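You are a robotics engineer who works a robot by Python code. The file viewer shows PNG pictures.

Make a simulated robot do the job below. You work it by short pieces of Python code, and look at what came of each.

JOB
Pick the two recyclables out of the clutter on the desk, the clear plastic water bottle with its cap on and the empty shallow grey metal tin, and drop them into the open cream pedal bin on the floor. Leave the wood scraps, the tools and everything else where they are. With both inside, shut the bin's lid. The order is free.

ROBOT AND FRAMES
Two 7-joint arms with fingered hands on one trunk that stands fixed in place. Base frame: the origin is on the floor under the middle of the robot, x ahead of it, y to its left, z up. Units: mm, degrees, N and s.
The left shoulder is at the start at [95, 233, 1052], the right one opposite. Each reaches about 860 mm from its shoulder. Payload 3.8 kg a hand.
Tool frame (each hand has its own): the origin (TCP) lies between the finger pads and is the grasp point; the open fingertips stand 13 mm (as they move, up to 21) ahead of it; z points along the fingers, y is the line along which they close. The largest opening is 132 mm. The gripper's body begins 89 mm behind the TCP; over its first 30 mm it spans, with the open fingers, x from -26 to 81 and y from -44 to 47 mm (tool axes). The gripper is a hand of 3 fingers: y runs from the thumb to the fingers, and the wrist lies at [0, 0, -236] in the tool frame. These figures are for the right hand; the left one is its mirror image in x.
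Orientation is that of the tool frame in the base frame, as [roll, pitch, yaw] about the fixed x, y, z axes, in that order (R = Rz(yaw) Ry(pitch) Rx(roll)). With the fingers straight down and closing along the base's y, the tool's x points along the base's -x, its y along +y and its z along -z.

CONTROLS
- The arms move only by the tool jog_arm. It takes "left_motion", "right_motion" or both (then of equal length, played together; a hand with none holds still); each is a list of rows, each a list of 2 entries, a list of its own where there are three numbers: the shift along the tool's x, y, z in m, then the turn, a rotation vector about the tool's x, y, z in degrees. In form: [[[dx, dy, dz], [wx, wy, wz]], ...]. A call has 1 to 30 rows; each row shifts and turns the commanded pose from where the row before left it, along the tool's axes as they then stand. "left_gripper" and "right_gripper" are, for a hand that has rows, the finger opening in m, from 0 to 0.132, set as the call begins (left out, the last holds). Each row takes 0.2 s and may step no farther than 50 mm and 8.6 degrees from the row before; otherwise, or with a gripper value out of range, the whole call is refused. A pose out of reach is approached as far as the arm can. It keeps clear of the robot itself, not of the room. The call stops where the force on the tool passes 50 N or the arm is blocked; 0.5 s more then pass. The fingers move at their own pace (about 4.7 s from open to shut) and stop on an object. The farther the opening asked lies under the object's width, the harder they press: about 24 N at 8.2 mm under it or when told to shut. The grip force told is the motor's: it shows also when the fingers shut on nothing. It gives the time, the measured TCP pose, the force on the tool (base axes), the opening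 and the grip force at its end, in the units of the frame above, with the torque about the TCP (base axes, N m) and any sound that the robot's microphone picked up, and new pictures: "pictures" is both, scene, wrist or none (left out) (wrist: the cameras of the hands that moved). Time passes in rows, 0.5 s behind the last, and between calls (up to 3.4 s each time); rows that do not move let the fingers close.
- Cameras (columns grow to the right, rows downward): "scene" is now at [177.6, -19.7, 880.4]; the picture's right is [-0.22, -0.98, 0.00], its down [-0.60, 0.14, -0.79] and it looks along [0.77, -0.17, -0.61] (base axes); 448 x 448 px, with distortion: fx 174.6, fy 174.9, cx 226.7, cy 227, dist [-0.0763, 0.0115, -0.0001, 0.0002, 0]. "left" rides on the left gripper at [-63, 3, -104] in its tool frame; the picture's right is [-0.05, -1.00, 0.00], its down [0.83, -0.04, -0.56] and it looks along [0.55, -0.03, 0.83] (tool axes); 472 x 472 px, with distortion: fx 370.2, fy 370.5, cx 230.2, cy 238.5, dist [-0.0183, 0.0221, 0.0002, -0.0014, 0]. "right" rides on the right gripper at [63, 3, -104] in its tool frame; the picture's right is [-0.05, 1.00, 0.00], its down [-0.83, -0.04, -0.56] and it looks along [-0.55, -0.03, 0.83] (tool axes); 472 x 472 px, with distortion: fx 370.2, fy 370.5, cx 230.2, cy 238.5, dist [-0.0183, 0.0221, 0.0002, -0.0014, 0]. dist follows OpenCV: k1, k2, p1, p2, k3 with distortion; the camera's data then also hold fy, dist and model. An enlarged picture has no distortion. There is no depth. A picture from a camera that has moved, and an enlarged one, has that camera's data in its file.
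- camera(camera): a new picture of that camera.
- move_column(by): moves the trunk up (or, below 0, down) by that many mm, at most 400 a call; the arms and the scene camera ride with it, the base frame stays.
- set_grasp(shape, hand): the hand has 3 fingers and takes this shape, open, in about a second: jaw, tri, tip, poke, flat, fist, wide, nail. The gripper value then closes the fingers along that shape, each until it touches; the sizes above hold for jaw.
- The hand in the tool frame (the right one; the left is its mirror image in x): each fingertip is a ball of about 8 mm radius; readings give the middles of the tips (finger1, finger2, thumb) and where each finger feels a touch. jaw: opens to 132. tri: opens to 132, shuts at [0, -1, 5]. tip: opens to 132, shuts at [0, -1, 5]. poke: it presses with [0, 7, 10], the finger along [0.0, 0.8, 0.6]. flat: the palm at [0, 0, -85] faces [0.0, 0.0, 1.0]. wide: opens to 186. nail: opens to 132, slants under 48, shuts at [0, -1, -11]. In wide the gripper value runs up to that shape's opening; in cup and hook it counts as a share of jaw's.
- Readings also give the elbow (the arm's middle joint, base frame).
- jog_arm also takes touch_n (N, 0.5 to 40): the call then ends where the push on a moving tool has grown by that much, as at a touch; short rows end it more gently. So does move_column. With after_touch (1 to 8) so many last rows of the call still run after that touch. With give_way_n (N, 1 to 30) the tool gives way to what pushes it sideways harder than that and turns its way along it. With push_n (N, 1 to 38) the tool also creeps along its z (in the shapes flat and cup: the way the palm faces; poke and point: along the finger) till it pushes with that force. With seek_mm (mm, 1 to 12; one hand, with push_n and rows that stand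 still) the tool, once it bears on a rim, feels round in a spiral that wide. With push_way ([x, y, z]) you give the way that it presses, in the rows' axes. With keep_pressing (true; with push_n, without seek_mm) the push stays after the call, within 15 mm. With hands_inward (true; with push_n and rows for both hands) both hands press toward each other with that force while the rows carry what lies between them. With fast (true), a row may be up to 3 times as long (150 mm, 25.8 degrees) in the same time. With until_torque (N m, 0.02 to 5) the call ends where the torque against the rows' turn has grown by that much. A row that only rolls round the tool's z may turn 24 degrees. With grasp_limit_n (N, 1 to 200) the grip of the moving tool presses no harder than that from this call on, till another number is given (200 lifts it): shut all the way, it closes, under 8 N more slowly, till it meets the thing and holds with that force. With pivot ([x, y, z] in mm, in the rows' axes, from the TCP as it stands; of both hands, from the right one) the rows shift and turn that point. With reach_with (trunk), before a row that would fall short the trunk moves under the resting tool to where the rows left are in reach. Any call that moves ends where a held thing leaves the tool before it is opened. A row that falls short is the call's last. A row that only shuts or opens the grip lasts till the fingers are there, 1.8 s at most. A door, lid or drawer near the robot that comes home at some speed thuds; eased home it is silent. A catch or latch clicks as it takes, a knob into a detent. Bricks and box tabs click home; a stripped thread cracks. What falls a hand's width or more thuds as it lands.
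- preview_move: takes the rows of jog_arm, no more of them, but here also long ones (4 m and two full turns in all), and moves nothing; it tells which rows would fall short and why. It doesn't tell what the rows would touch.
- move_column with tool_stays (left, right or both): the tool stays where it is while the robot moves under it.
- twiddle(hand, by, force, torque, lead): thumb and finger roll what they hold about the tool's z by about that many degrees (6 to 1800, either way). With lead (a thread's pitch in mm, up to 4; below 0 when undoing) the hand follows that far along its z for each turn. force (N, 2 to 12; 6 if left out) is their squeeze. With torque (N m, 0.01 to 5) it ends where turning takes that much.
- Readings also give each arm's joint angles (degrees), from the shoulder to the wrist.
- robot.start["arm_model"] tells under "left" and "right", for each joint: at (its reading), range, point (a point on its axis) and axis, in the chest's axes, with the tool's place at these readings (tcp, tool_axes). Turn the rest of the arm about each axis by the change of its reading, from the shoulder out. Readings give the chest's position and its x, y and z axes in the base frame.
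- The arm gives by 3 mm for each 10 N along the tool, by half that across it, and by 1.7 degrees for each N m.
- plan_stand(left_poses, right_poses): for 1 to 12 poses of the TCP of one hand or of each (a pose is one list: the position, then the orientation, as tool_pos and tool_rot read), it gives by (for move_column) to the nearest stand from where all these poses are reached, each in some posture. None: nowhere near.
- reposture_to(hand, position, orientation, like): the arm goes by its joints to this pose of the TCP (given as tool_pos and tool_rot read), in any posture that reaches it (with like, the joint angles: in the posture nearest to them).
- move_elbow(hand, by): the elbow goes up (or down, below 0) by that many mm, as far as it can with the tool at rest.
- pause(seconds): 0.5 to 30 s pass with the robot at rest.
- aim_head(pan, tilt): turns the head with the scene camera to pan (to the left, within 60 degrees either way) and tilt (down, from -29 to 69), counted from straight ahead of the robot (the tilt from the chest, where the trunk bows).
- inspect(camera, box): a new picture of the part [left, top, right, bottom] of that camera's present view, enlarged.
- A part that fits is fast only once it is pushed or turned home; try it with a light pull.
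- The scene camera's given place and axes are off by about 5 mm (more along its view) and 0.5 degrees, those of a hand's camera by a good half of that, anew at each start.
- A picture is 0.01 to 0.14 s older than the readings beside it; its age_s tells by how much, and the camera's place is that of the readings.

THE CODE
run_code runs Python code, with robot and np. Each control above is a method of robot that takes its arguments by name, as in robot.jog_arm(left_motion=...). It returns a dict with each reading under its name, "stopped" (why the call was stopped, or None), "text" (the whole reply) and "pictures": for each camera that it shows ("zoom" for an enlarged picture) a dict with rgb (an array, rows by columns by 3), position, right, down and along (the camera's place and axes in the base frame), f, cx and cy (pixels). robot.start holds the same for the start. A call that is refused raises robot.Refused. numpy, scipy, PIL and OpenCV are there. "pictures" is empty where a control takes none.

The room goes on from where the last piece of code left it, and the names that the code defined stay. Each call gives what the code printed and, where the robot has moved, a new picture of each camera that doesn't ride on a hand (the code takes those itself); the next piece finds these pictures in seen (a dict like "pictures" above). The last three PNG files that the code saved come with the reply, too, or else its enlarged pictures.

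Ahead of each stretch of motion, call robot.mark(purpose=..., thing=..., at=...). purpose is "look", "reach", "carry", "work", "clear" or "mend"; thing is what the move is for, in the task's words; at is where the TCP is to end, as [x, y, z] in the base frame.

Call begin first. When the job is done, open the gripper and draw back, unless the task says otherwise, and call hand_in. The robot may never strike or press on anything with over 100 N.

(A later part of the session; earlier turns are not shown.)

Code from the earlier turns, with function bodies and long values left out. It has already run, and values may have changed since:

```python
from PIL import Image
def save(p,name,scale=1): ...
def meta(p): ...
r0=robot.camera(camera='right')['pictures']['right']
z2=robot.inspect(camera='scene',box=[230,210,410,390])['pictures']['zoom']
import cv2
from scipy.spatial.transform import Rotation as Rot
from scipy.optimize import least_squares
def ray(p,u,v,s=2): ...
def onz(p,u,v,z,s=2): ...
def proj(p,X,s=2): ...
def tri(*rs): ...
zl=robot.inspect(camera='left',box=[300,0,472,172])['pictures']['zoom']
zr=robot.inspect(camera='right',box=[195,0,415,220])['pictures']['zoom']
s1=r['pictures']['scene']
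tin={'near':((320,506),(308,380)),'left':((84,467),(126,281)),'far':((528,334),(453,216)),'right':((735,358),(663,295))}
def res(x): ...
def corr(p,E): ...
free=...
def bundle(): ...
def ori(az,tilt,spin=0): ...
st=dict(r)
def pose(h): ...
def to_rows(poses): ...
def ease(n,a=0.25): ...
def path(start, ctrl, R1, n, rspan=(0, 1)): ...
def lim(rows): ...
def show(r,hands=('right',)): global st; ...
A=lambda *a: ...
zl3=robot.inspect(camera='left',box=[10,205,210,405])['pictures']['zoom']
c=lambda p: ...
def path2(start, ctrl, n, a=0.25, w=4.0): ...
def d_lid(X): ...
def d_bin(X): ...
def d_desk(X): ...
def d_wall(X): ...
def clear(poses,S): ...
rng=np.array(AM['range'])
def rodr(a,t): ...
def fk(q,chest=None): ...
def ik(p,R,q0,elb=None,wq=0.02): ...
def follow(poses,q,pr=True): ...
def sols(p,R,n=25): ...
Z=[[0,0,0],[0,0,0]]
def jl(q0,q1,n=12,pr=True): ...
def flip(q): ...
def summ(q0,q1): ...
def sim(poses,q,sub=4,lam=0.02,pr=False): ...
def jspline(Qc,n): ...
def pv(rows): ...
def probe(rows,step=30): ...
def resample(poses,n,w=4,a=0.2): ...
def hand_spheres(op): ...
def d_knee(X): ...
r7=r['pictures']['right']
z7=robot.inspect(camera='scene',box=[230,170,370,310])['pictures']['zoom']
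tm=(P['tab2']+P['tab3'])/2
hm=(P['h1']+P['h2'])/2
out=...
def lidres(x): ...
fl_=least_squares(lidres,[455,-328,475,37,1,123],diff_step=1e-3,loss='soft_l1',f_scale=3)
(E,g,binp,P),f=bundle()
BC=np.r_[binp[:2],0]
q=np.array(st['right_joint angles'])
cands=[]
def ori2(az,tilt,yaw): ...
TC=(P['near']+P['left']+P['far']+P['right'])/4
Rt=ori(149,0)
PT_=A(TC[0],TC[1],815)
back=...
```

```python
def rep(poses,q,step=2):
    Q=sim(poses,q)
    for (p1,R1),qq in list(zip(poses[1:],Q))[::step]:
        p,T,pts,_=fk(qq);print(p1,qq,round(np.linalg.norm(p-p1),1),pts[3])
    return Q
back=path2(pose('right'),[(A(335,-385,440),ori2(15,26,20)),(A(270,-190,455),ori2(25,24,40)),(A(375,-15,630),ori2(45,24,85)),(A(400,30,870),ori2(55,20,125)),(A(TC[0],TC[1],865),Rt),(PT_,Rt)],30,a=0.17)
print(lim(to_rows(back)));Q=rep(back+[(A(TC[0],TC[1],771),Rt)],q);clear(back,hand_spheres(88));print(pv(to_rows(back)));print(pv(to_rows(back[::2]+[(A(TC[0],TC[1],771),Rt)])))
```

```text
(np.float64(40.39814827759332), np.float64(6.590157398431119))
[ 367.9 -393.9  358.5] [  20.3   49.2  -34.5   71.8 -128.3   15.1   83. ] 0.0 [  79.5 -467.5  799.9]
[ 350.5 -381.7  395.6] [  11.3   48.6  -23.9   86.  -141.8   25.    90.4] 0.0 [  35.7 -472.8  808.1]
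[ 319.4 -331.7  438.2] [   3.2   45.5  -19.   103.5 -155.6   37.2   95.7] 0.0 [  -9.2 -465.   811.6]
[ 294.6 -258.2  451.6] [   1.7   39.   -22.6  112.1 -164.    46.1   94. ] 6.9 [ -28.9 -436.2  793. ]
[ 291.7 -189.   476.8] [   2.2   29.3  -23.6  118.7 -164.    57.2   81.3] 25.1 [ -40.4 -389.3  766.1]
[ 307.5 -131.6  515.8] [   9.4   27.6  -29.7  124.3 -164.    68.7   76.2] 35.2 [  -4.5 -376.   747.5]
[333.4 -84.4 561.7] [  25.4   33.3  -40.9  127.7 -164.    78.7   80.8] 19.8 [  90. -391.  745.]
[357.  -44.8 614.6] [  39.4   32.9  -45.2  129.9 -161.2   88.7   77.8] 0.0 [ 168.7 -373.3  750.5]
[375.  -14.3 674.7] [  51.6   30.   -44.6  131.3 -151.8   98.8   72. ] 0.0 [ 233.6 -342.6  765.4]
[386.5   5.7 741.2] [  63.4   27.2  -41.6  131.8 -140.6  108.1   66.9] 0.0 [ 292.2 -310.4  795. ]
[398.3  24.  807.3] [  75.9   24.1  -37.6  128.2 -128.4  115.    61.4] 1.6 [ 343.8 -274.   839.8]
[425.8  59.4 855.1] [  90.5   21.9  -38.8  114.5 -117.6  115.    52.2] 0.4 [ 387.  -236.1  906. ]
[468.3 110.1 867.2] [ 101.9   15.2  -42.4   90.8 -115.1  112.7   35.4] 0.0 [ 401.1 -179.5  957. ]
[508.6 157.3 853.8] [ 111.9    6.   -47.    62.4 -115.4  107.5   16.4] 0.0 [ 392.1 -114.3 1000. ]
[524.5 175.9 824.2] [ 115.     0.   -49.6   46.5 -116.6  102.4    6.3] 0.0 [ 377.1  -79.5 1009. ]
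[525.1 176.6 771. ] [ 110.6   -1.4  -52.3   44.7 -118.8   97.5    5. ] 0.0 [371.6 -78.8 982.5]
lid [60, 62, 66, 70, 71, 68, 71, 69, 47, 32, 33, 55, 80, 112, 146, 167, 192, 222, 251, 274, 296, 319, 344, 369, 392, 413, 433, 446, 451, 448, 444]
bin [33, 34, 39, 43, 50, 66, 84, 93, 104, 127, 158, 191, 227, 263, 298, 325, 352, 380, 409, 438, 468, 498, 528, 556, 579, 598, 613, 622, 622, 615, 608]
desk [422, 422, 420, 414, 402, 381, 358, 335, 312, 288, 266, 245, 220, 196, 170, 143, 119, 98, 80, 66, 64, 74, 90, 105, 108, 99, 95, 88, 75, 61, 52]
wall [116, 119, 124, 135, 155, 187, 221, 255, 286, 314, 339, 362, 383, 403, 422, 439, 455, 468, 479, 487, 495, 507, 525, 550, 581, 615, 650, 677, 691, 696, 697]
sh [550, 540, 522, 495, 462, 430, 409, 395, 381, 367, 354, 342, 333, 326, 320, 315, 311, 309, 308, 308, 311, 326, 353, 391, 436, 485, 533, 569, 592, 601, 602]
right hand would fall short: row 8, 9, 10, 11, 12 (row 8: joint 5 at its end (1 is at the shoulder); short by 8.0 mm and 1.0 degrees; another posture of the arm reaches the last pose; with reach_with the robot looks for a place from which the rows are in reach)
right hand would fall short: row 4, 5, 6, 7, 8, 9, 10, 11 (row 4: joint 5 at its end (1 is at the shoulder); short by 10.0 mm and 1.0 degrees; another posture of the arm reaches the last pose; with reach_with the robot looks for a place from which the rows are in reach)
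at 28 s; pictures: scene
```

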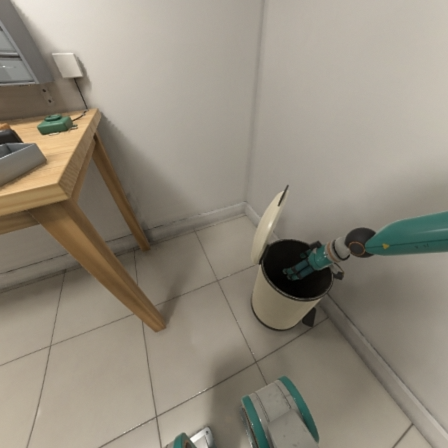

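```python
back=path2(pose('right'),[(A(332,-385,440),ori2(17,24,20)),(A(258,-190,455),ori2(52,22,45)),(A(375,-10,630),ori2(62,28,85)),(A(402,35,870),ori2(58,25,125)),(A(TC[0],TC[1],865),Rt),(PT_,Rt)],30,a=0.17)
print(lim(to_rows(back)));Q=rep(back+[(A(TC[0],TC[1],771),Rt)],q);clear(back,hand_spheres(88));print(pv(to_rows(back)));print(pv(to_rows(back[::2]+[(A(TC[0],TC[1],771),Rt)])))
print([int(min(d_knee(p+R.apply(cc))-rad for cc,rad in hand_spheres(88))) for p,R in back])
```

```text
(np.float64(39.920949078723716), np.float64(6.800523069522071))
[ 367.7 -393.9  358.5] [  20.4   49.4  -34.7   71.8 -128.    15.2   83. ] 0.0 [  80.2 -467.9  800.4]
[ 348.8 -381.9  395.3] [  12.2   50.   -25.4   85.9 -139.6   25.3   90.3] 0.0 [  41.6 -477.4  812. ]
[ 315.1 -333.8  437.4] [   5.3   50.5  -22.4  102.7 -148.4   36.3   94.8] 0.0 [   9.6 -483.   825. ]
[ 287.3 -263.4  450.6] [   5.5   48.3  -27.2  110.8 -153.7   43.2   93.4] 0.0 [   4.8 -472.8  815.1]
[ 281.7 -193.7  474.1] [  10.    45.8  -33.3  117.2 -157.3   51.4   90.3] 0.0 [  21.4 -459.6  797.8]
[ 298.1 -133.6  512.8] [  18.    43.6  -38.4  122.8 -157.9   60.9   86.5] 0.0 [  59.3 -444.6  780. ]
[327.1 -83.7 559.2] [  28.4   41.1  -41.9  126.4 -155.5   70.1   82.3] 0.0 [ 113.3 -424.6  767.4]
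[354.1 -41.9 612.8] [  40.    38.4  -44.   128.9 -150.8   79.2   78. ] 0.0 [ 175.  -399.7  766.6]
[374.6  -9.9 673.9] [  52.1   35.8  -44.5  130.9 -144.    88.3   73.8] 0.0 [ 238.5 -371.5  781.2]
[387.4  10.7 741. ] [  64.4   33.6  -43.2  132.3 -135.2   97.2   69.7] 0.0 [ 297.8 -342.1  812. ]
[399.8  28.9 807.6] [  77.5   30.8  -40.7  129.8 -124.6  104.7   64.5] 0.0 [ 350.7 -306.3  858.1]
[427.8  63.9 855.5] [  91.1   25.7  -40.9  116.3 -115.9  108.4   53.4] 0.0 [ 390.2 -255.2  914.5]
[469.6 112.8 867.1] [ 102.9   17.9  -45.    92.2 -112.4  108.2   36.7] 0.0 [ 405.3 -191.4  965.1]
[508.8 157.9 853.8] [ 112.9    7.6  -49.8   63.1 -112.1  105.2   17.5] 0.0 [ 395.4 -120.  1006.4]
[524.5 175.9 824.3] [ 116.     0.9  -52.6   46.6 -113.2  101.1    7. ] 0.0 [ 379.1  -81.7 1014.4]
[525.1 176.6 771. ] [ 111.6   -0.6  -55.3   44.7 -115.5   96.2    5.7] 0.0 [373.7 -80.5 987.6]
lid [60, 63, 67, 71, 75, 74, 80, 75, 54, 36, 31, 51, 76, 107, 131, 153, 178, 209, 240, 270, 299, 322, 346, 371, 394, 414, 434, 447, 451, 448, 444]
bin [33, 34, 39, 43, 51, 69, 88, 86, 95, 118, 149, 184, 220, 258, 296, 329, 357, 384, 413, 441, 470, 500, 530, 557, 580, 598, 613, 622, 622, 615, 608]
desk [422, 422, 420, 415, 404, 386, 367, 347, 324, 302, 279, 257, 230, 198, 167, 140, 115, 93, 76, 61, 61, 74, 92, 108, 103, 96, 93, 87, 75, 61, 52]
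wall [116, 119, 123, 133, 150, 175, 203, 231, 260, 288, 314, 338, 360, 380, 399, 417, 433, 447, 460, 470, 480, 494, 516, 546, 580, 614, 649, 677, 691, 696, 697]
sh [550, 540, 522, 496, 464, 433, 414, 401, 387, 373, 360, 348, 339, 331, 325, 320, 315, 311, 308, 305, 307, 319, 345, 383, 430, 480, 530, 568, 592, 601, 602]
every row is in reach
every row is in reach
[237, 233, 226, 214, 196, 170, 144, 121, 105, 97, 97, 106, 123, 145, 171, 198, 227, 257, 288, 319, 351, 384, 416, 446, 472, 494, 513, 525, 528, 522, 517]
at 28 s; pictures: scene
```

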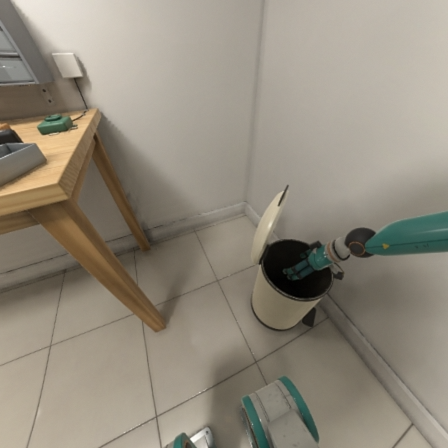

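```python
robot.mark(purpose='look',thing='empty shallow grey metal tin',at=st['right_tool_pos'])
r=robot.aim_head(pan=-14,tilt=38)
robot.mark(purpose='reach',thing='empty shallow grey metal tin',at=[525,177,771])
r=robot.jog_arm(right_motion=to_rows(back),right_gripper=0.088,pictures='wrist');show(r)
r8=r['pictures']['right'];r8['cam']=2
def overlay(p,pts,name):
    im=cv2.resize(np.asarray(p['rgb']).astype(np.uint8),None,fx=2,fy=2,interpolation=cv2.INTER_CUBIC)
    for u,v in proj(c(p),pts):
        if abs(u)<5000 and abs(v)<5000: cv2.circle(im,(int(round(u)),int(round(v))),4,(255,0,0),1)
    Image.fromarray(im).save(name)
overlay(r8,[P[k] for k in tin],'r8.png')
save(robot.inspect(camera='left',box=[120,240,340,460])['pictures']['zoom'],'l8.png',2)
```

```text
t: 35.4
right_tool_pos: [525.4, 177.6, 813.1]
right_tool_rot: [179.9, 0.0, -30.8]
right_force: [-0.7, 0.1, -0.6]
right_torque: [0.01, -0.02, -0.01]
right_grip_width: 87.4
right_gripper_force: 0.2
right_shape: jaw
right_fingertips: [[11.1, 52.2, 5.2], [-11.6, 52.6, 4.9], [-0.1, -53.3, 4.0]]
right_joint angles: [119.3, 2.1, -63.0, 44.5, -102.8, 95.4, 7.0]
right_elbow: [379.6, -83.8, 1028.8]
right joints allow a turn about the tool's z of: [170.0, -180.0]
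trunk travel left (down, up): [-344.0, 137.0]
chest position: [48.1, 0.6, 1044.7]
chest axes: [[0.8702, 0.0, -0.4928], [0.0, 1.0, 0.0], [0.4928, 0.0, 0.8702]]
head pan, tilt: [-13.9, 38.0]
at 35 s; pictures: scene, r8.png, l8.png
```

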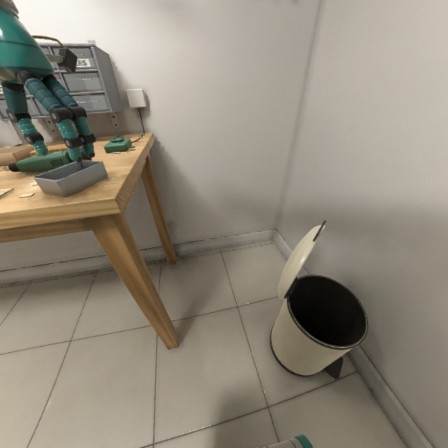

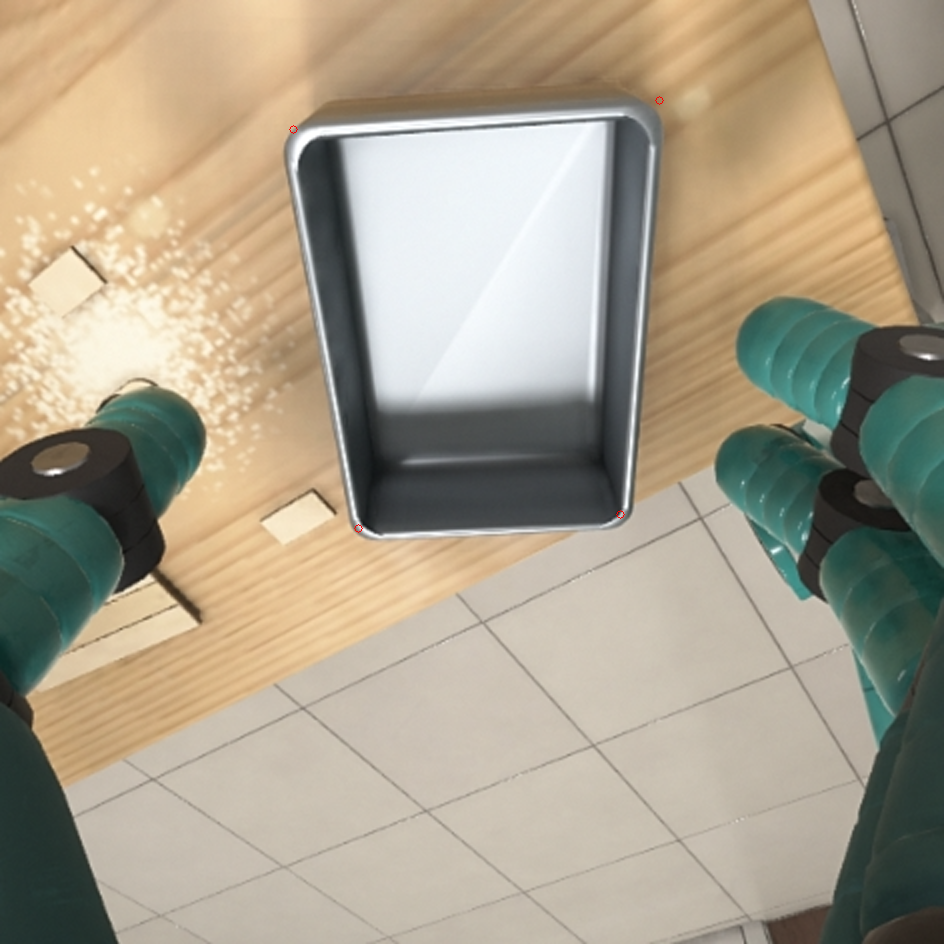

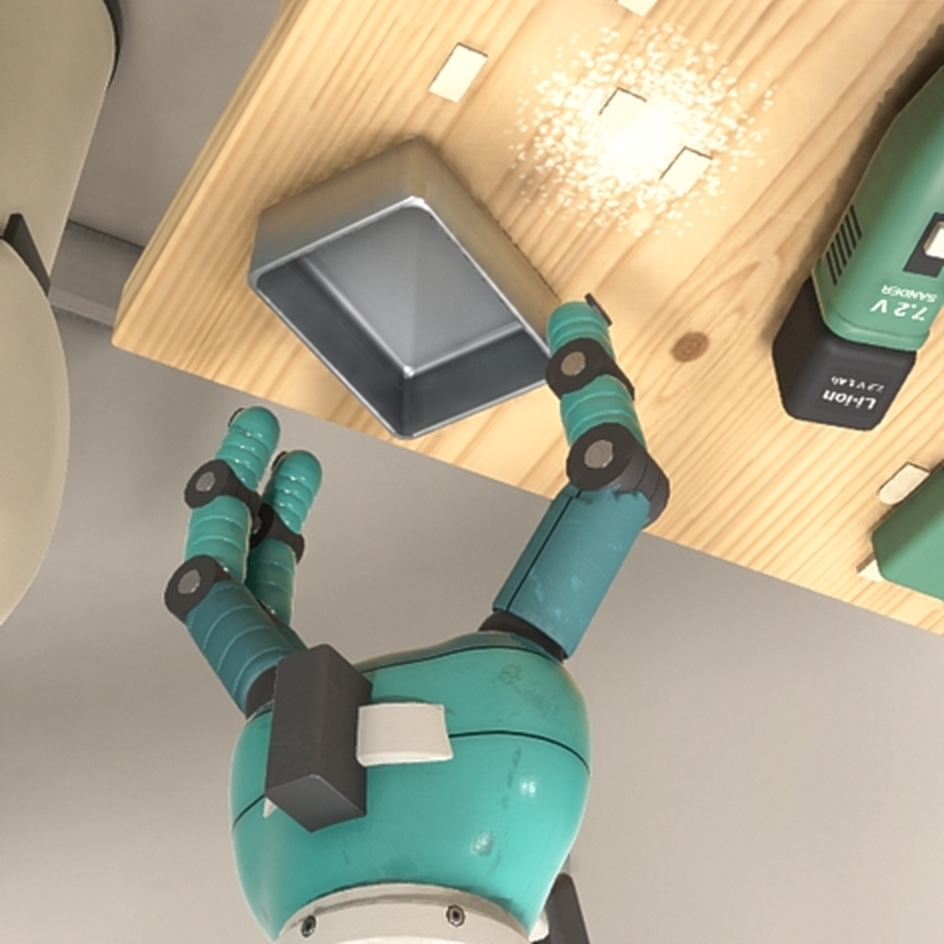

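```python
rows=[[[0,0,d/1000],[0,0,0]] for d in (8,13,12,7,2.5)]
r=robot.jog_arm(right_motion=rows); st.update(r); print(r['stopped'],r['right_tool_pos'],r['right_force'])
if r['stopped'] is None and np.linalg.norm(r['right_force'])<3:
    r=robot.jog_arm(right_motion=[Z]*5,right_gripper=0.052,grasp_limit_n=12,pictures='wrist');show(r)
    save(r['pictures']['right'],'r9.png',2)
    save(robot.inspect(camera='scene',box=[15,110,135,230])['pictures']['zoom'],'z9.png',2)
```

```text
None [526.3, 176.5, 771.0] [0.0, -0.3, 0.9]
t: 38.7
right_tool_pos: [526.2, 176.3, 770.6]
right_tool_rot: [179.9, 0.0, -30.9]
right_force: [0.5, 0.1, 0.8]
right_mean force: [-0.07, -0.18, 0.4]
right_torque: [-0.01, 0.03, -0.02]
right_grip_width: 59.7
right_gripper_force: 12.1
right_shape: jaw
right_fingertips: [[11.7, 37.0, 4.6], [-12.2, 37.2, 4.5], [-0.5, -39.7, 4.0]]
right_touch: [[12.0, 30.7, 4.9], [-12.9, 31.6, 5.7], [-0.2, -33.5, 3.7]]
right_joint angles: [115.6, 1.4, -65.3, 44.2, -104.4, 91.8, 6.9]
right_elbow: [375.6, -85.5, 1005.2]
right joints allow a turn about the tool's z of: [170.0, -180.0]
trunk travel left (down, up): [-344.0, 137.0]
chest position: [48.0, 0.6, 1044.7]
chest axes: [[0.8702, 0.0, -0.4927], [0.0, 1.0, 0.0], [0.4927, 0.0, 0.8702]]
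head pan, tilt: [-13.9, 38.0]
at 39 s; pictures: scene, r9.png, z9.png
```

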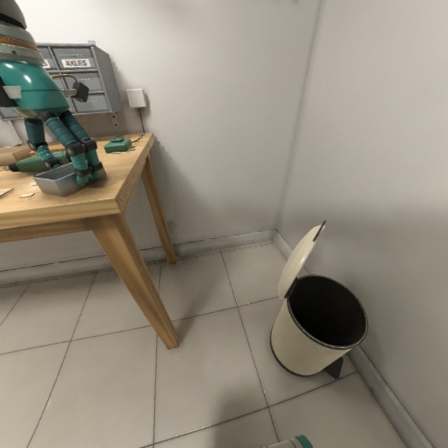

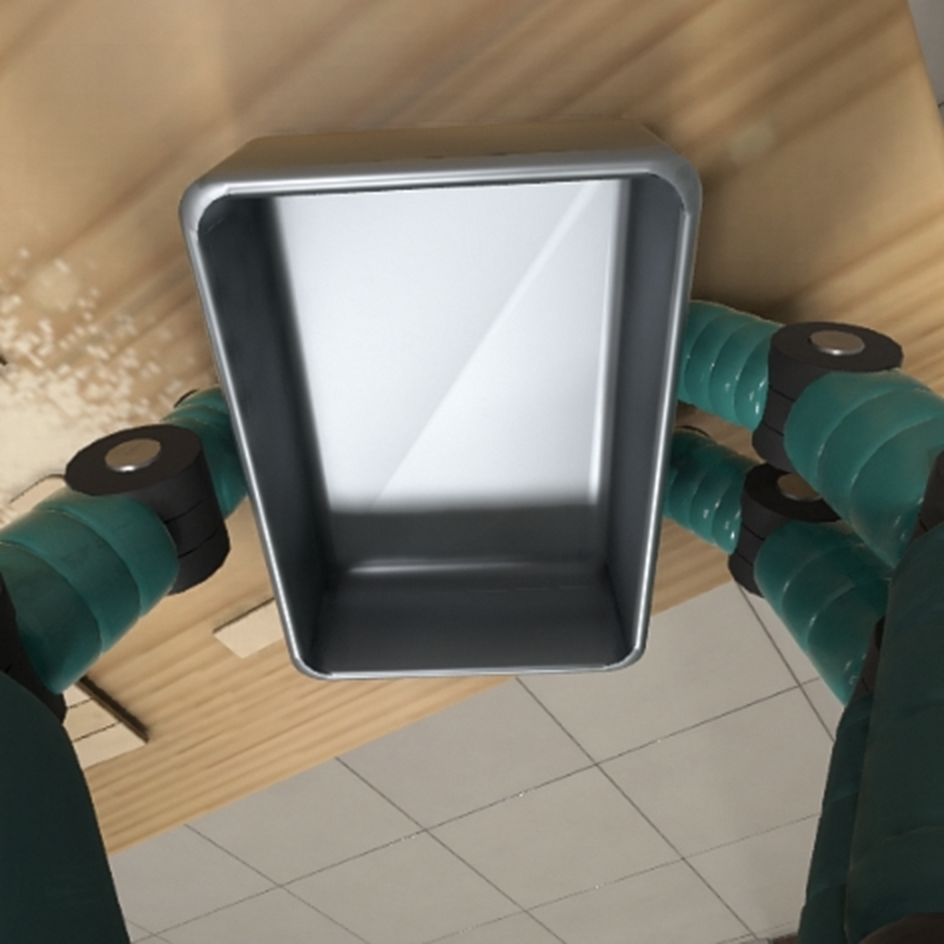

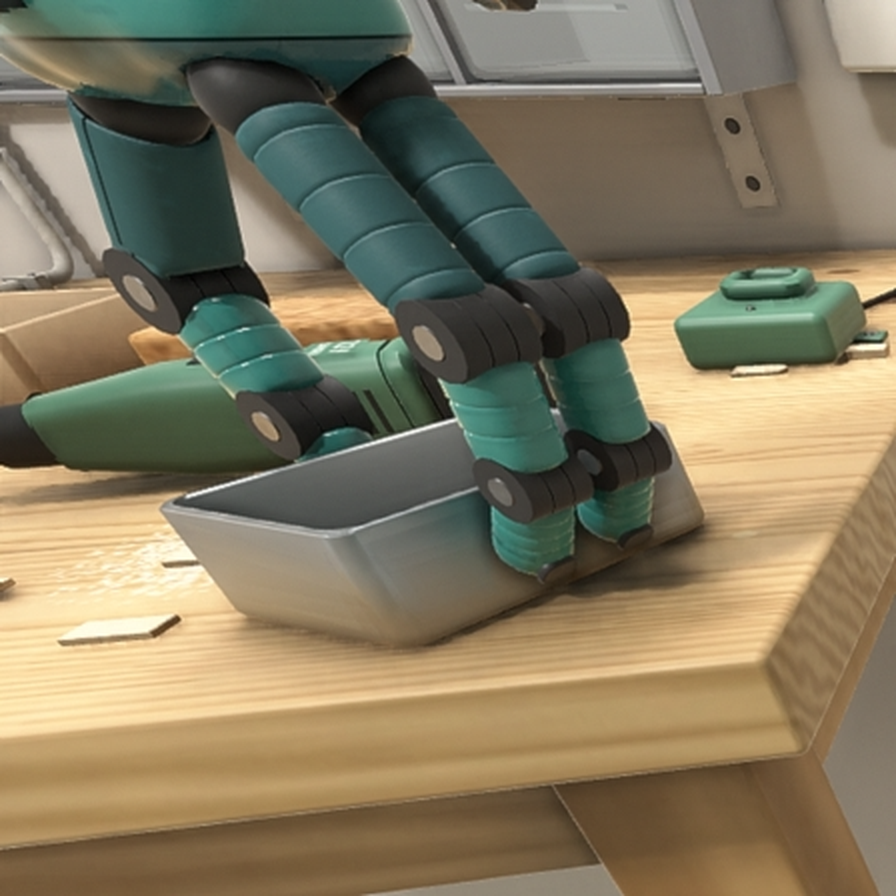

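```python
for uv in ((430,106),(470,85),(488,40),(390,95)):
    o,d=ray(c(s1),*uv);print('elbow radius',np.linalg.norm(np.cross(A(413.7,215.2,1106.3)-o,d)))
print('wall corner at skirting top',tri(ray(c(z2),217,96),ray(c(r0),412,508),ray(c(z7),96,209)))
q=np.array(st['right_joint angles']);Gt,Rgt=pose('right')
tinS=[((x,y,6),18) for x in(-32,32) for y in(-20,20)]
D2=A(368,-394,300);Rd2=ori2(30,13,112)
carry=path2((Gt,Rgt),[(Gt+[0,0,60],Rgt),(A(415,25,835),ori2(58,22,138)),(A(372,-15,630),ori2(62,27,122)),(A(232,-190,470),ori2(58,20,112)),(A(345,-402,465),ori2(35,15,112)),(D2,Rd2)],30,a=0.17)
print(lim(to_rows(carry)));Q=rep(carry,q);clear(carry,hand_spheres(66)+tinS);print(pv(to_rows(carry)))
print([int(min(d_knee(p+R.apply(cc))-rad for cc,rad in hand_spheres(66)+tinS)) for p,R in carry])
```

```text
elbow radius 47.70887717926283
elbow radius 48.41493071256676
elbow radius 45.58501080367529
elbow radius 47.95671580001968
wall corner at skirting top (array([1049. , -596.2,  100.9]), [0.7, 0.6, 1.0])
(np.float64(39.485640093404676), np.float64(4.658465448083342))
[525.9 175.9 779.2] [ 116.1    1.9  -64.9   45.  -104.1   92.4    7.2] 0.0 [ 379.9  -84.9 1010.3]
[515.  161.  812.9] [ 115.5    9.   -62.9   59.4 -103.2   95.3   15. ] 0.0 [ 397.  -121.5 1017. ]
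[479.1 112.2 832.1] [ 108.6   23.4  -59.5   89.6 -104.3   95.4   31.4] 0.0 [ 414.  -209.   999.2]
[437.8  57.  823. ] [  99.2   35.8  -56.7  114.5 -109.1   92.3   44.7] 0.0 [ 403.7 -291.8  968.7]
[405.2  17.2 774.1] [  87.    43.8  -57.7  128.6 -119.6   86.3   53. ] 0.0 [ 371.  -353.4  924.7]
[386.4  -2.  703.8] [  75.3   46.7  -62.   130.7 -132.1   78.8   55.9] 0.0 [ 330.8 -386.1  880.5]
[360.8 -30.8 637.4] [  64.2   50.   -65.6  130.4 -143.    71.2   57.7] 0.0 [ 283.9 -417.7  851. ]
[326.6 -72.  580.9] [  53.9   54.4  -68.3  129.6 -152.1   63.8   59.2] 0.0 [ 234.9 -450.3  839.7]
[ 288.5 -121.4  533.8] [  44.5   59.4  -70.   127.8 -159.7   56.3   60.7] 0.0 [ 189.5 -479.9  843.7]
[ 264.7 -184.1  494.1] [  37.7   65.2  -70.5  123.3 -163.9   46.8   61.5] 0.0 [ 157.8 -505.8  863.7]
[ 272.1 -257.9  471. ] [  36.3   71.9  -70.9  116.9 -161.7   36.6   60.1] 0.0 [ 151.5 -525.3  895.5]
[ 306.2 -327.9  462.2] [  41.1   77.1  -74.3  108.7 -153.4   27.5   54.2] 0.0 [ 166.1 -533.6  924.8]
[ 340.6 -378.2  415.3] [  48.1   72.3  -82.2   91.5 -143.6   18.6   45.5] 0.0 [ 191.2 -517.2  905.9]
[ 359.8 -393.6  348.6] [  54.4   60.4  -93.4   70.2 -133.6    9.4   39.7] 0.0 [ 221.8 -474.6  858.7]
[ 366.8 -394.3  308.6] [  60.    50.3 -109.    54.7 -123.7    0.    41. ] 0.1 [ 247.5 -429.7  828.8]
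lid [428, 432, 437, 435, 422, 399, 374, 345, 312, 280, 250, 222, 195, 168, 143, 123, 107, 90, 72, 60, 55, 42, 45, 50, 52, 51, 48, 44, 41, 39, 38]
bin [584, 589, 597, 601, 594, 577, 556, 530, 498, 462, 426, 390, 354, 318, 284, 250, 219, 189, 160, 131, 105, 88, 84, 86, 70, 53, 40, 29, 32, 35, 36]
desk [-2, 6, 21, 39, 50, 56, 61, 61, 56, 51, 54, 63, 81, 103, 128, 156, 187, 218, 250, 281, 310, 338, 363, 387, 410, 426, 434, 437, 437, 436, 436]
wall [703, 703, 698, 683, 656, 621, 585, 547, 513, 488, 473, 461, 447, 431, 413, 393, 372, 351, 326, 297, 263, 228, 194, 162, 135, 116, 106, 103, 103, 104, 104]
sh [604, 603, 596, 576, 539, 489, 439, 392, 352, 327, 316, 315, 315, 316, 317, 320, 323, 329, 338, 350, 364, 379, 394, 413, 443, 479, 516, 546, 567, 582, 590]
every row is in reach
[493, 498, 504, 506, 498, 481, 460, 434, 402, 368, 333, 298, 263, 229, 197, 167, 142, 118, 104, 102, 110, 129, 155, 185, 212, 232, 246, 252, 249, 247, 246]
at 39 s; pictures: scene
```

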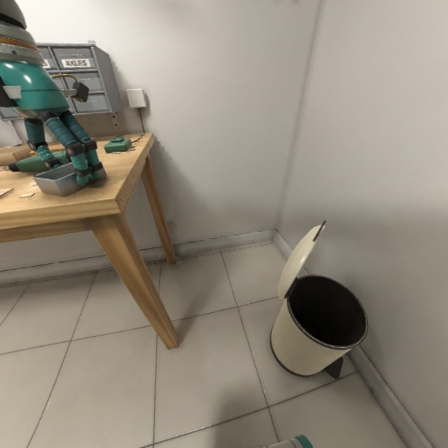

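```python
opts={}
for nm,(l1,l2,l3,l4,y2,y3) in dict(a=((58,22),(62,27),(62,20),(40,15),122,112),b=((50,25),(55,33),(55,27),(35,18),135,125),c=((40,20),(50,28),(58,22),(35,16),145,135),d=((35,22),(55,32),(62,26),(40,18),149,140)).items():
    Rd2=ori2(28,13,y3);D2=A(368,-394,305)
    ca=path2((Gt,Rgt),[(Gt+[0,0,60],Rgt),(A(415,25,835),ori2(*l1,(149+y2)/2)),(A(375,-10,610),ori2(*l2,y2)),(A(225,-190,420),ori2(*l3,y3)),(A(345,-402,430),ori2(*l4,y3)),(D2,Rd2)],30,a=0.17)
    Q=sim(ca,q);el=np.array([fk(x)[2][3] for x in Q]);S=hand_spheres(66)+tinS
    print(nm,'elbow y',el[:,1].min().round(),'j5',Q[:,4].min().round(),'j6',Q[:,5].max().round(),Q[-1],{n:int(min(fn(p+R.apply(cc))-rad for cc,rad in S for p,R in ca[3:])) for n,fn in dict(lid=d_lid,bin=d_bin,desk=d_desk,wall=d_wall,knee=d_knee).items()},pv(to_rows(ca))[:120]);opts[nm]=ca
```

```text
a elbow y -520.0 j5 -164.0 j6 96.0 [  59.7   49.4 -108.7   53.5 -127.2    0.3   44.4] {'lid': 38, 'bin': 27, 'desk': 38, 'wall': 103, 'knee': 81} every row is in reach
b elbow y -523.0 j5 -164.0 j6 96.0 [  52.2   50.6  -90.7   53.7 -100.     7.7   -9.3] {'lid': 36, 'bin': 27, 'desk': 38, 'wall': 106, 'knee': 80} every row is in reach
c elbow y -523.0 j5 -164.0 j6 97.0 [  59.1   49.6 -107.4   53.6 -111.9    0.9    5.1] {'lid': 36, 'bin': 28, 'desk': 38, 'wall': 110, 'knee': 80} every row is in reach
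d elbow y -524.0 j5 -164.0 j6 97.0 [  59.5   49.4 -108.4   53.5 -120.     0.5    8.9] {'lid': 37, 'bin': 29, 'desk': 38, 'wall': 112, 'knee': 80} every row is in reach
at 39 s; pictures: scene
```

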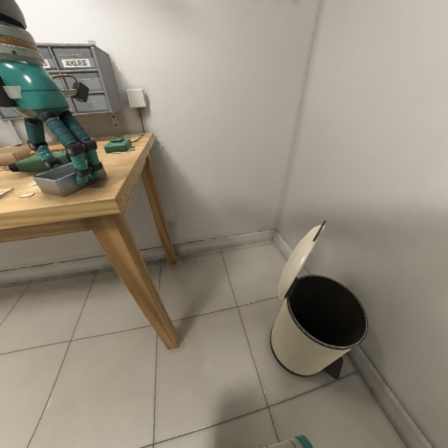

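```python
def null_scan(p,R,q0,n=140,stp=3.0):
    # walk the self-motion both ways, ignoring limits of joints 5 and 7
    q0,e=ik(p,R,q0);out=[]
    Rm=R.as_matrix()
    for sg in (1,-1):
        q=q0.copy();prev=None
        for i in range(n):
            for it in range(3):
                pp,T,pts,axs=fk(q);e=np.r_[(p-pp)/1000,0.3*Rot.from_matrix(Rm@T.T).as_rotvec()]
                J=np.r_[np.cross(axs,(pp-pts)/1000).T,0.3*axs.T];q=q+np.degrees(np.linalg.pinv(J)@e)
            if np.any((q<rng[:,0])[[0,1,2,3,5]]) or np.any((q>rng[:,1])[[0,1,2,3,5]]): break
            out.append(np.r_[q,pts[3]])
            v=np.linalg.svd(J)[2][-1]; v=v*sg*np.sign(v[2]) if prev is None else v*np.sign(v@prev);prev=v;q=q+stp*v
    return np.array(out)
ca=opts['a'];Q=sim(ca,q)
print([int(null_scan(*ca[i],Q[i-1],n=40)[:,8].min()) for i in range(18,30)])
dvec=A(-np.cos(np.radians(36.6)),-np.sin(np.radians(36.6)),0);avec=A(np.cos(np.radians(126.6)),np.sin(np.radians(126.6)),0);zv=A(0,0,1)
H=BC-121*dvec+352*zv
rad=lambda ph:np.cos(np.radians(ph))*dvec+np.sin(np.radians(ph))*zv
nor=lambda ph:rad(ph+90)
def lidori(ps,beta,sg):
    z=-(np.cos(np.radians(beta))*rad(ps)+np.sin(np.radians(beta))*avec);y=sg*nor(ps)
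    return Rot.from_matrix(np.stack([np.cross(y,z),y,z],1))
for ph,ps,be in ((85,85,0),(85,70,5),(70,66,8),(55,62,10),(40,60,14),(25,58,18),(10,56,22)):
    p=H+255*rad(ph)+5*nor(ph);R=lidori(ps,be,-1)
    S=null_scan(p,R,A(20,55,-25,110,-135,35,0))
    ok=S[(S[:,4]>-160)&(S[:,9]<1000)&(S[:,2]>-60)&(S[:,2]<30)];b=ok[np.argmax(ok[:,8])]
    print(ph,ps,be,p,'worst',S[:,8].min().round(),'best',b, 'wall',int(min(d_wall(p+R.apply(cc))-rd for cc,rd in hand_spheres(30))))
```

```text
[-472, -483, -493, -503, -511, -518, -521, -517, -503, -484, -465, -450]
85 85 0 [ 451.5 -332.   606.5] worst -522.0 best [  36.8   20.6   15.4  106.8 -158.9  112.6  -34.7  156.4 -338.   733.4] wall 176
85 70 5 [ 451.5 -332.   606.5] worst -542.0 best [  30.    10.1   25.8  115.3 -159.6  100.8  -45.2  106.7 -294.2  714.2] wall 167
70 66 8 [ 399.1 -371.   593.3] worst -558.0 best [  16.9   11.8   29.2  120.3 -150.2   90.8  -47.8   29.9 -315.9  720.1] wall 128
55 62 10 [ 351.2 -406.5  563.8] worst -563.0 best [   3.3   16.3   28.8  117.6 -138.7   74.   -50.8  -44.5 -345.6  748.2] wall 91
40 60 14 [ 311.1 -436.3  519.7] worst -561.0 best [  -3.7   14.2   29.2  110.5 -133.4   59.3  -60.8  -84.  -335.7  763.3] wall 65
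25 58 18 [ 281.5 -458.3  464.3] worst -551.0 best [  -5.1   11.8   29.5   98.2 -125.2   45.9  -75.4  -93.4 -322.5  764.4] wall 48
10 56 22 [ 264.4 -471.   401.2] worst -525.0 best [  -6.4   42.2  -11.7   80.8 -159.3   -0.1   -7.4  -60.4 -455.   825.8] wall 39
at 39 s; pictures: none, as the robot has not moved
```

```python
Rd2=ori2(30,15,114);D2=A(370,-393,305)
ca=path2((Gt,Rgt),[(Gt+[0,0,60],Rgt),(A(412,20,838),ori2(58,22,136)),(A(372,-12,610),ori2(62,27,122)),(A(225,-190,420),ori2(62,21,114)),(A(345,-402,430),ori2(40,17,114)),(D2,Rd2)],30,a=0.17)
rows=to_rows(ca);print(lim(rows));clear(ca,hand_spheres(66)+tinS);t=pv(rows);print(t)
if t.startswith('every'):
    robot.mark(purpose='carry',thing='empty shallow grey metal tin',at=[370,-393,305])
    r=robot.jog_arm(right_motion=rows,pictures='wrist');show(r)
    r10=r['pictures']['right'];save(r10,'r10.png',2)
    save(robot.inspect(camera='scene',box=[230,190,430,390])['pictures']['zoom'],'z10.png',2)
```

```text
(np.float64(39.54873833872645), np.float64(4.716018190907571))
lid [428, 432, 437, 435, 422, 400, 375, 346, 313, 280, 250, 224, 198, 172, 145, 121, 101, 83, 71, 71, 66, 54, 45, 49, 52, 53, 50, 46, 41, 38, 36]
bin [584, 589, 597, 601, 594, 578, 558, 532, 500, 464, 427, 392, 356, 320, 284, 250, 217, 185, 155, 125, 93, 63, 42, 41, 46, 37, 36, 28, 32, 36, 38]
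desk [-2, 6, 21, 39, 51, 57, 63, 64, 58, 53, 54, 60, 74, 92, 114, 139, 166, 196, 227, 258, 289, 318, 344, 368, 392, 414, 429, 435, 436, 435, 434]
wall [703, 703, 698, 683, 656, 620, 584, 547, 513, 489, 474, 464, 453, 439, 423, 405, 385, 365, 342, 317, 288, 256, 220, 187, 155, 127, 109, 103, 102, 103, 104]
sh [604, 603, 596, 576, 539, 491, 441, 393, 353, 327, 317, 318, 322, 326, 331, 338, 345, 354, 365, 379, 394, 410, 424, 436, 453, 480, 514, 543, 564, 579, 586]
every row is in reach
t: 45.2
right_tool_pos: [369.1, -391.1, 303.7]
right_tool_rot: [-165.2, 1.7, -65.8]
right_force: [-0.4, 0.2, -0.5]
right_torque: [0.0, 0.01, 0.02]
right_grip_width: 59.7
right_gripper_force: 11.8
right_shape: jaw
right_fingertips: [[11.7, 37.0, 4.6], [-12.2, 37.2, 4.5], [-0.5, -39.7, 4.0]]
right_touch: [[11.8, 30.5, 4.9], [-12.1, 31.6, 4.8], [-0.3, -34.6, 3.6]]
right_joint angles: [59.1, 49.4, -108.7, 53.2, -106.0, -2.3, 21.2]
right_elbow: [247.5, -424.1, 823.2]
right joints allow a turn about the tool's z of: [360.0, -240.0]
trunk travel left (down, up): [-344.0, 137.0]
chest position: [48.1, 0.6, 1044.7]
chest axes: [[0.8702, 0.0, -0.4927], [0.0, 1.0, 0.0], [0.4927, 0.0, 0.8702]]
head pan, tilt: [-13.9, 38.0]
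at 45 s; pictures: scene, r10.png, z10.png
```

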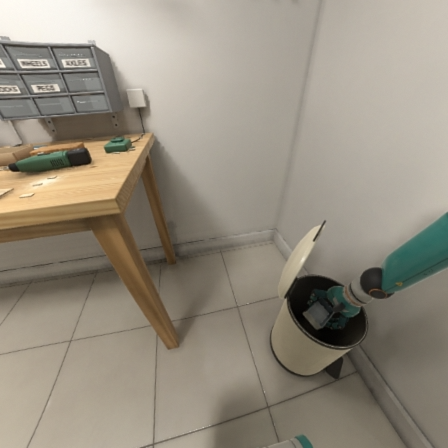

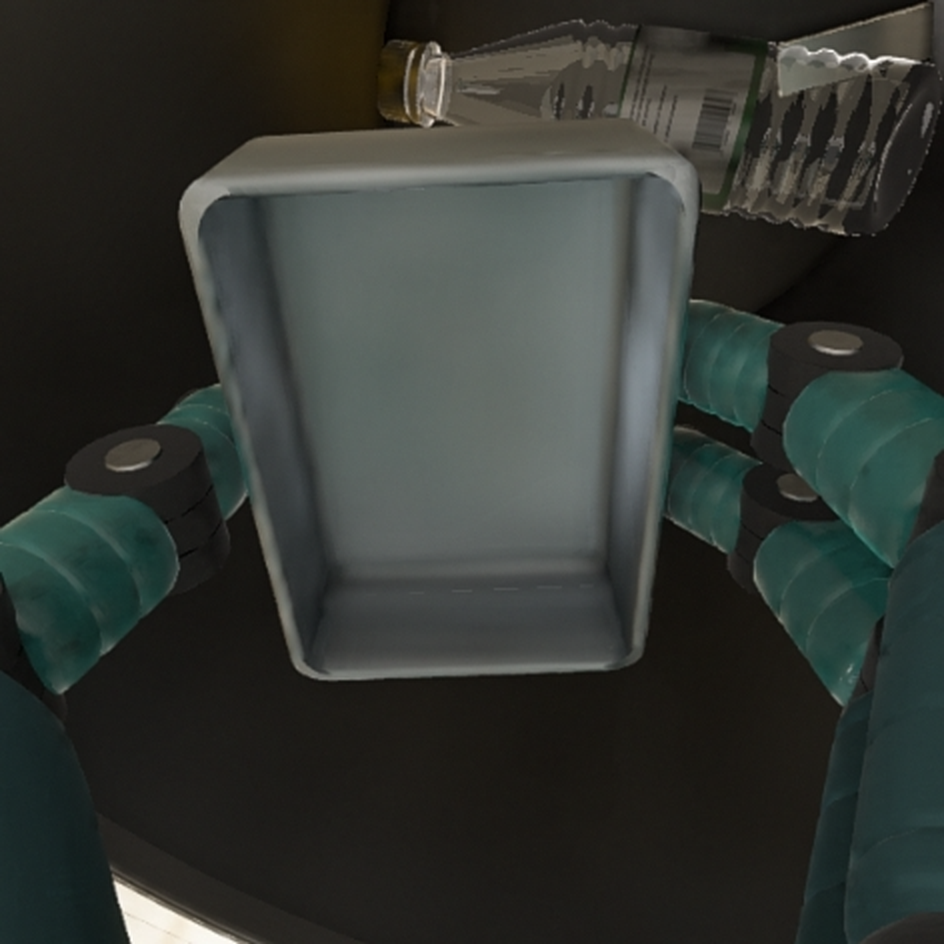

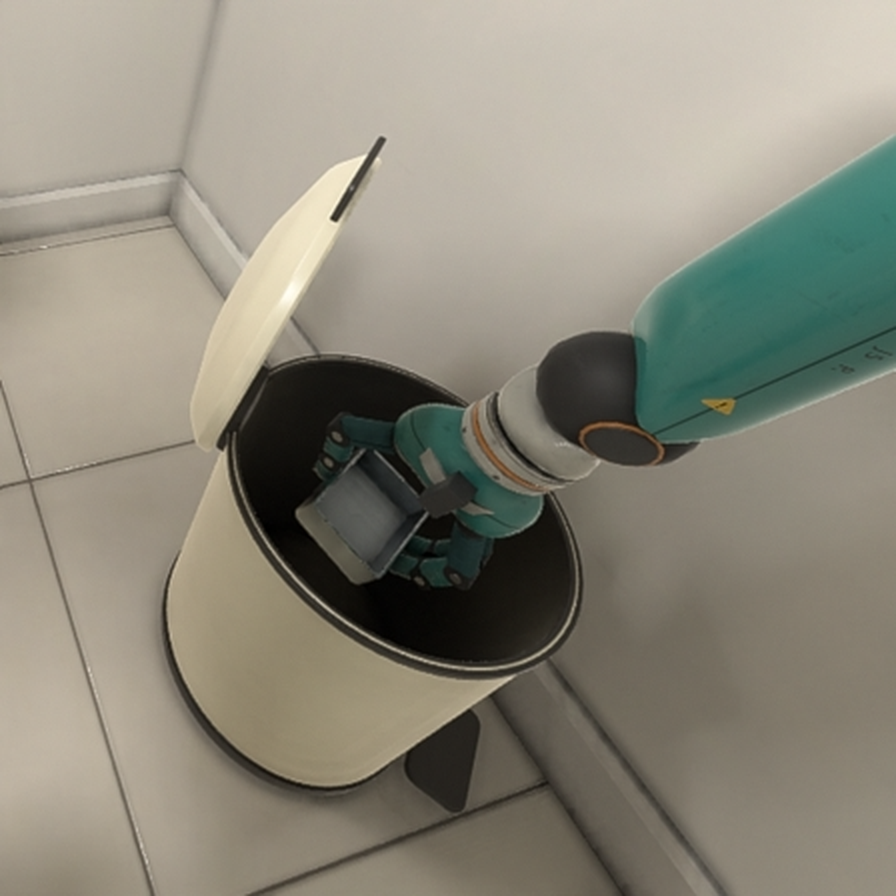

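```python
robot.mark(purpose='clear',thing='empty shallow grey metal tin',at=[370,-393,305])
r=robot.jog_arm(right_motion=[Z]*3,right_gripper=0.078,pictures='wrist');show(r)
r11=r['pictures']['right'];save(r11,'r11.png',2)
```

```text
t: 46.7
right_tool_pos: [368.1, -391.9, 304.1]
right_tool_rot: [-165.2, 1.7, -65.8]
right_force: [-0.4, 0.4, -0.3]
right_mean force: [0.0, 0.12, -0.14]
right_torque: [-0.02, 0.03, -0.01]
right_grip_width: 77.7
right_gripper_force: 0.2
right_shape: jaw
right_fingertips: [[12.1, 46.1, 5.8], [-12.6, 46.8, 5.9], [0.8, -47.6, 4.0]]
right_joint angles: [59.0, 49.5, -108.5, 53.3, -106.1, -2.1, 21.1]
right_elbow: [247.5, -424.1, 823.2]
right joints allow a turn about the tool's z of: [360.0, -240.0]
trunk travel left (down, up): [-344.0, 137.0]
chest position: [48.1, 0.6, 1044.7]
chest axes: [[0.8702, 0.0, -0.4928], [0.0, 1.0, 0.0], [0.4928, 0.0, 0.8702]]
head pan, tilt: [-13.9, 38.0]
heard: thud
at 47 s; pictures: scene, r11.png
```

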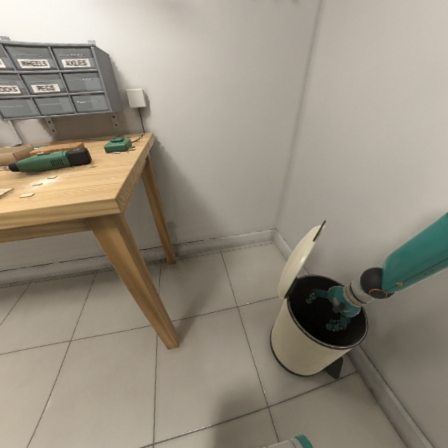

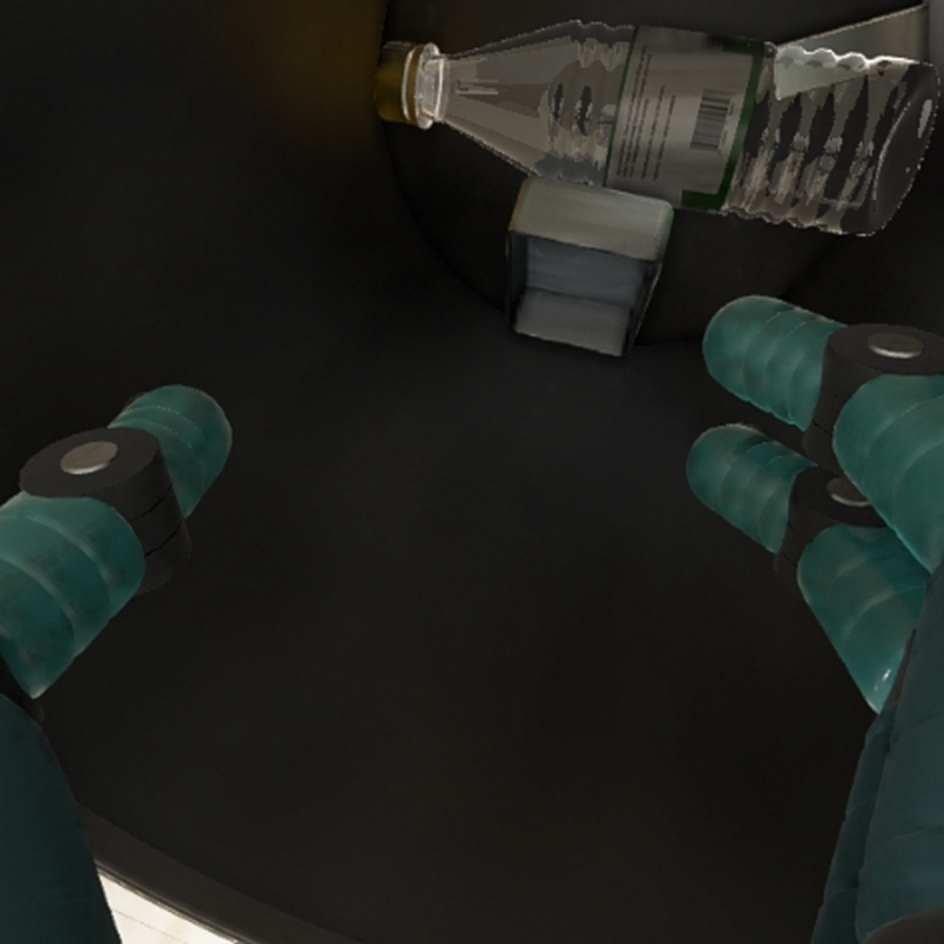

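```python
q=np.array(st['right_joint angles']);p0,R0=pose('right')
S=null_scan(p0,R0,A(40,48,-70,53,-110,18,5),n=60,stp=4);S=S[np.argsort(S[:,2])]
print(S[::5])
qlow=S[np.argmin(abs(S[:,2]-5))][:7]
Rl=lidori(72,5,-1);TAB=H+257*rad(86.5)+2*nor(86.5);print(TAB,tm)
PRE=TAB+45*rad(80)
rise=path2((p0,R0),[(A(356,-390,480),ori2(42,22,118)),(A(372,-372,690),ori2(40,24,124)),(PRE+15*rad(80),Rl),(PRE,Rl)],18,a=0.22)
Q=rep(rise,qlow,1);clear(rise,hand_spheres(60))
arc=[(PRE,Rl)]+[(H+255*rad(ph)+5*nor(ph),lidori(ps,be,-1)) for ph,ps,be in ((86,72,5),(78,69,6),(70,66,8),(62,64,9),(55,62,10),(48,61,12),(40,60,14),(32,59,16),(25,58,18),(18,57,20),(10,56,22))]
Q2=rep(arc,Q[-1],1)
```

```text
[[  58.5   49.4 -107.7   52.7   64.4    2.  -150.   242.1 -427.4  822.4]
 [  57.8   49.6 -105.9   52.8   49.6    1.4 -136.7  239.4 -428.8  821.7]
 [  57.4   49.7 -104.9   52.8   35.1    1.1 -122.9  237.8 -429.5  821.3]
 [  57.1   49.7 -104.2   52.8   20.8    1.  -109.1  236.8 -430.1  821. ]
 [  56.9   49.8 -103.6   52.8    6.4    0.9  -95.2  235.9 -430.5  820.7]
 [  56.7   49.8 -103.1   52.8   -7.9    0.9  -81.2  235.1 -430.9  820.5]
 [  56.4   49.9 -102.5   52.8  -22.3    0.9  -67.3  234.2 -431.3  820.2]
 [  56.1   49.9 -101.8   52.8  -36.7    1.1  -53.4  233.1 -431.8  819.9]
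 [  55.7   50.  -100.8   52.8  -51.2    1.4  -39.7  231.5 -432.4  819.4]
 [  54.9   50.1  -98.9   52.8  -65.9    2.   -26.4  228.6 -433.6  818.5]
 [  52.8   50.4  -93.7   52.9  -81.     4.1  -15.1  220.6 -436.4  815.8]
 [  47.4   50.1  -80.7   52.8  -93.1    9.3  -12.8  200.1 -440.7  807.8]
 [  42.4   48.8  -68.3   52.7  -99.7   14.3  -15.6  180.7 -441.   798.8]
 [  36.7   45.9  -52.9   52.5 -107.1   20.7  -20.7  157.1 -435.7  785.8]
 [  32.1   41.5  -37.7   52.3 -114.4   26.9  -26.6  135.8 -424.1  771.4]
 [  28.9   35.9  -22.9   52.  -122.1   33.   -33.2  118.4 -406.3  756.7]
 [  27.2   29.7   -8.4   51.9 -130.1   38.7  -40.2  106.6 -383.2  742.7]
 [  27.1   23.1    5.9   51.9 -138.4   43.8  -47.8  101.7 -356.5  730.6]
 [  28.5   16.6   20.1   52.  -147.    48.1  -55.7  104.1 -328.2  721.5]
 [  31.4   10.8   34.5   52.2 -155.6   51.6  -63.8  113.7 -300.5  716. ]
 [  35.5    5.9   49.    52.4 -164.1   54.1  -72.1  129.6 -275.5  714.4]
 [  40.7    2.3   63.7   52.7 -172.5   55.5  -80.5  150.5 -254.9  716.8]
 [  46.6    0.2   78.7   52.8 -180.7   55.9  -88.8  174.9 -240.1  722.9]
 [  52.8   -0.2   93.7   52.8 -188.7   55.4  -97.1  201.2 -231.7  732.1]]
[ 454.3 -329.9  608.6] [ 453.5 -331.2  615.2]
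[ 367.6 -391.8  311.6] [  25.8   23.4    6.    55.  -138.6   45.2  -46.8] 0.0 [  94.1 -359.2  731.1]
[ 366.6 -391.6  326.7] [  23.4   23.9    6.3   60.6 -138.8   47.9  -45.2] 0.0 [  80.4 -364.3  732.6]
[ 365.2 -391.3  349.6] [  20.3   24.8    6.8   68.  -138.6   51.6  -43.2] 0.0 [  63.  -371.6  735.9]
[ 363.7 -390.7  380.1] [  16.9   26.1    7.7   76.6 -137.7   55.9  -41.1] 0.0 [  44.2 -380.9  741.4]
[ 362.4 -389.9  410.6] [  14.    27.4    8.8   84.1 -136.4   59.8  -39.3] 0.0 [  29.  -389.9  747.8]
[ 361.4 -389.   441.2] [  11.6   28.8   10.1   90.9 -135.    63.5  -37.6] 0.0 [  16.9 -398.6  754.6]
[ 360.9 -387.8  471.8] [   9.6   30.3   11.6   97.  -133.3   66.9  -35.8] 0.0 [   7.5 -407.2  761.6]
[ 360.9 -386.4  502.5] [   8.    31.8   13.2  102.7 -131.5   70.3  -34. ] 0.0 [   0.6 -415.7  768.7]
[ 361.4 -384.7  533.2] [   6.9   33.3   15.   107.9 -129.7   73.6  -32.1] 0.0 [  -3.7 -424.2  775.7]
[ 362.6 -382.7  563.9] [   6.2   35.    16.9  112.7 -127.8   76.9  -29.9] 0.0 [  -5.2 -432.8  782.4]
[ 364.8 -380.1  594.5] [   6.    36.8   18.9  117.1 -126.    80.3  -27.5] 0.0 [  -3.5 -441.6  788.8]
[ 368.8 -376.7  624.8] [   6.6   38.7   20.7  121.1 -124.1   83.8  -24.8] 0.0 [   2.6 -450.6  794.6]
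[ 376.3 -371.6  654. ] [   8.4   40.9   21.9  124.4 -122.7   87.4  -21.5] 0.0 [  15.5 -459.7  799.6]
[ 392.1 -362.6  677. ] [  12.5   43.3   20.7  126.4 -123.3   91.1  -17.5] 0.0 [  40.5 -467.3  802.2]
[ 416.7 -350.3  676.4] [  18.3   44.5   15.   125.1 -127.9   92.8  -14.3] 0.0 [  72.8 -466.5  799.3]
[ 434.7 -341.5  668.4] [  22.4   44.5   10.3  122.9 -131.8   93.2  -12.8] 0.0 [  94.3 -461.9  795.7]
[ 445.2 -336.2  659.7] [  24.5   44.     7.4  121.1 -134.4   92.9  -12.4] 0.0 [ 105.2 -457.4  792.7]
[ 448.1 -334.6  653. ] [  24.9   43.6    6.4  120.1 -135.5   92.1  -12.7] 0.0 [ 106.7 -455.   790.8]
lid [40, 40, 41, 43, 44, 45, 46, 46, 46, 45, 43, 46, 50, 63, 76, 71, 57, 43, 36]
bin [39, 39, 38, 37, 48, 69, 92, 116, 142, 170, 199, 228, 258, 287, 311, 308, 297, 287, 280]
desk [451, 452, 453, 453, 453, 453, 452, 451, 449, 447, 445, 442, 437, 430, 418, 403, 392, 386, 384]
wall [105, 104, 104, 103, 101, 101, 100, 100, 101, 101, 103, 106, 109, 116, 127, 144, 157, 164, 166]
sh [586, 580, 567, 548, 524, 499, 476, 453, 430, 409, 388, 368, 350, 334, 325, 331, 341, 350, 354]
[ 455.  -329.4  606.7] [  24.6   40.7    2.3  114.1 -139.9   85.7  -15.3] 0.0 [ 102.4 -441.5  779. ]
[ 426.7 -350.4  602.5] [  16.    40.8    6.9  117.7 -138.4   79.7  -18.3] 0.0 [  55.7 -449.8  784.8]
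[ 399.1 -371.   593.3] [   7.4   39.5   10.6  119.7 -138.1   72.1  -22.1] 0.0 [   8.2 -449.7  792.3]
[ 372.8 -390.5  579.5] [   0.6   38.1   13.3  119.2 -136.3   64.8  -27. ] 0.0 [ -29.3 -446.5  802.1]
[ 351.2 -406.5  563.8] [  -4.4   36.5   14.8  117.2 -133.9   57.6  -32.3] 0.0 [ -57.3 -440.6  810.4]
[ 331.3 -421.3  544.8] [  -8.    34.5   15.   114.6 -133.5   51.   -36.8] 0.0 [ -78.7 -431.4  815.2]
[ 311.1 -436.3  519.7] [ -10.7   32.7   14.4  110.1 -131.7   43.3  -42.3] 0.0 [ -94.6 -422.6  818.7]
[ 293.8 -449.1  491.4] [ -11.8   31.5   12.7  104.2 -128.7   35.3  -48.4] 0.0 [-102.2 -416.1  819.1]
[ 281.5 -458.3  464.3] [ -11.7   31.1   10.3   97.8 -124.6   27.5  -54.3] 0.0 [-102.6 -412.9  816.8]
[ 271.9 -465.4  435.6] [ -10.5   31.9    6.1   90.5 -117.4   18.8  -61.5] 0.0 [ -95.7 -415.5  813.8]
[ 264.4 -471.   401.2] [ -7.2  37.7  -5.6  81.1 -97.6   4.9 -74.5] 0.5 [ -71.5 -437.6  816. ]
at 47 s; pictures: none, as the robot has not moved
```

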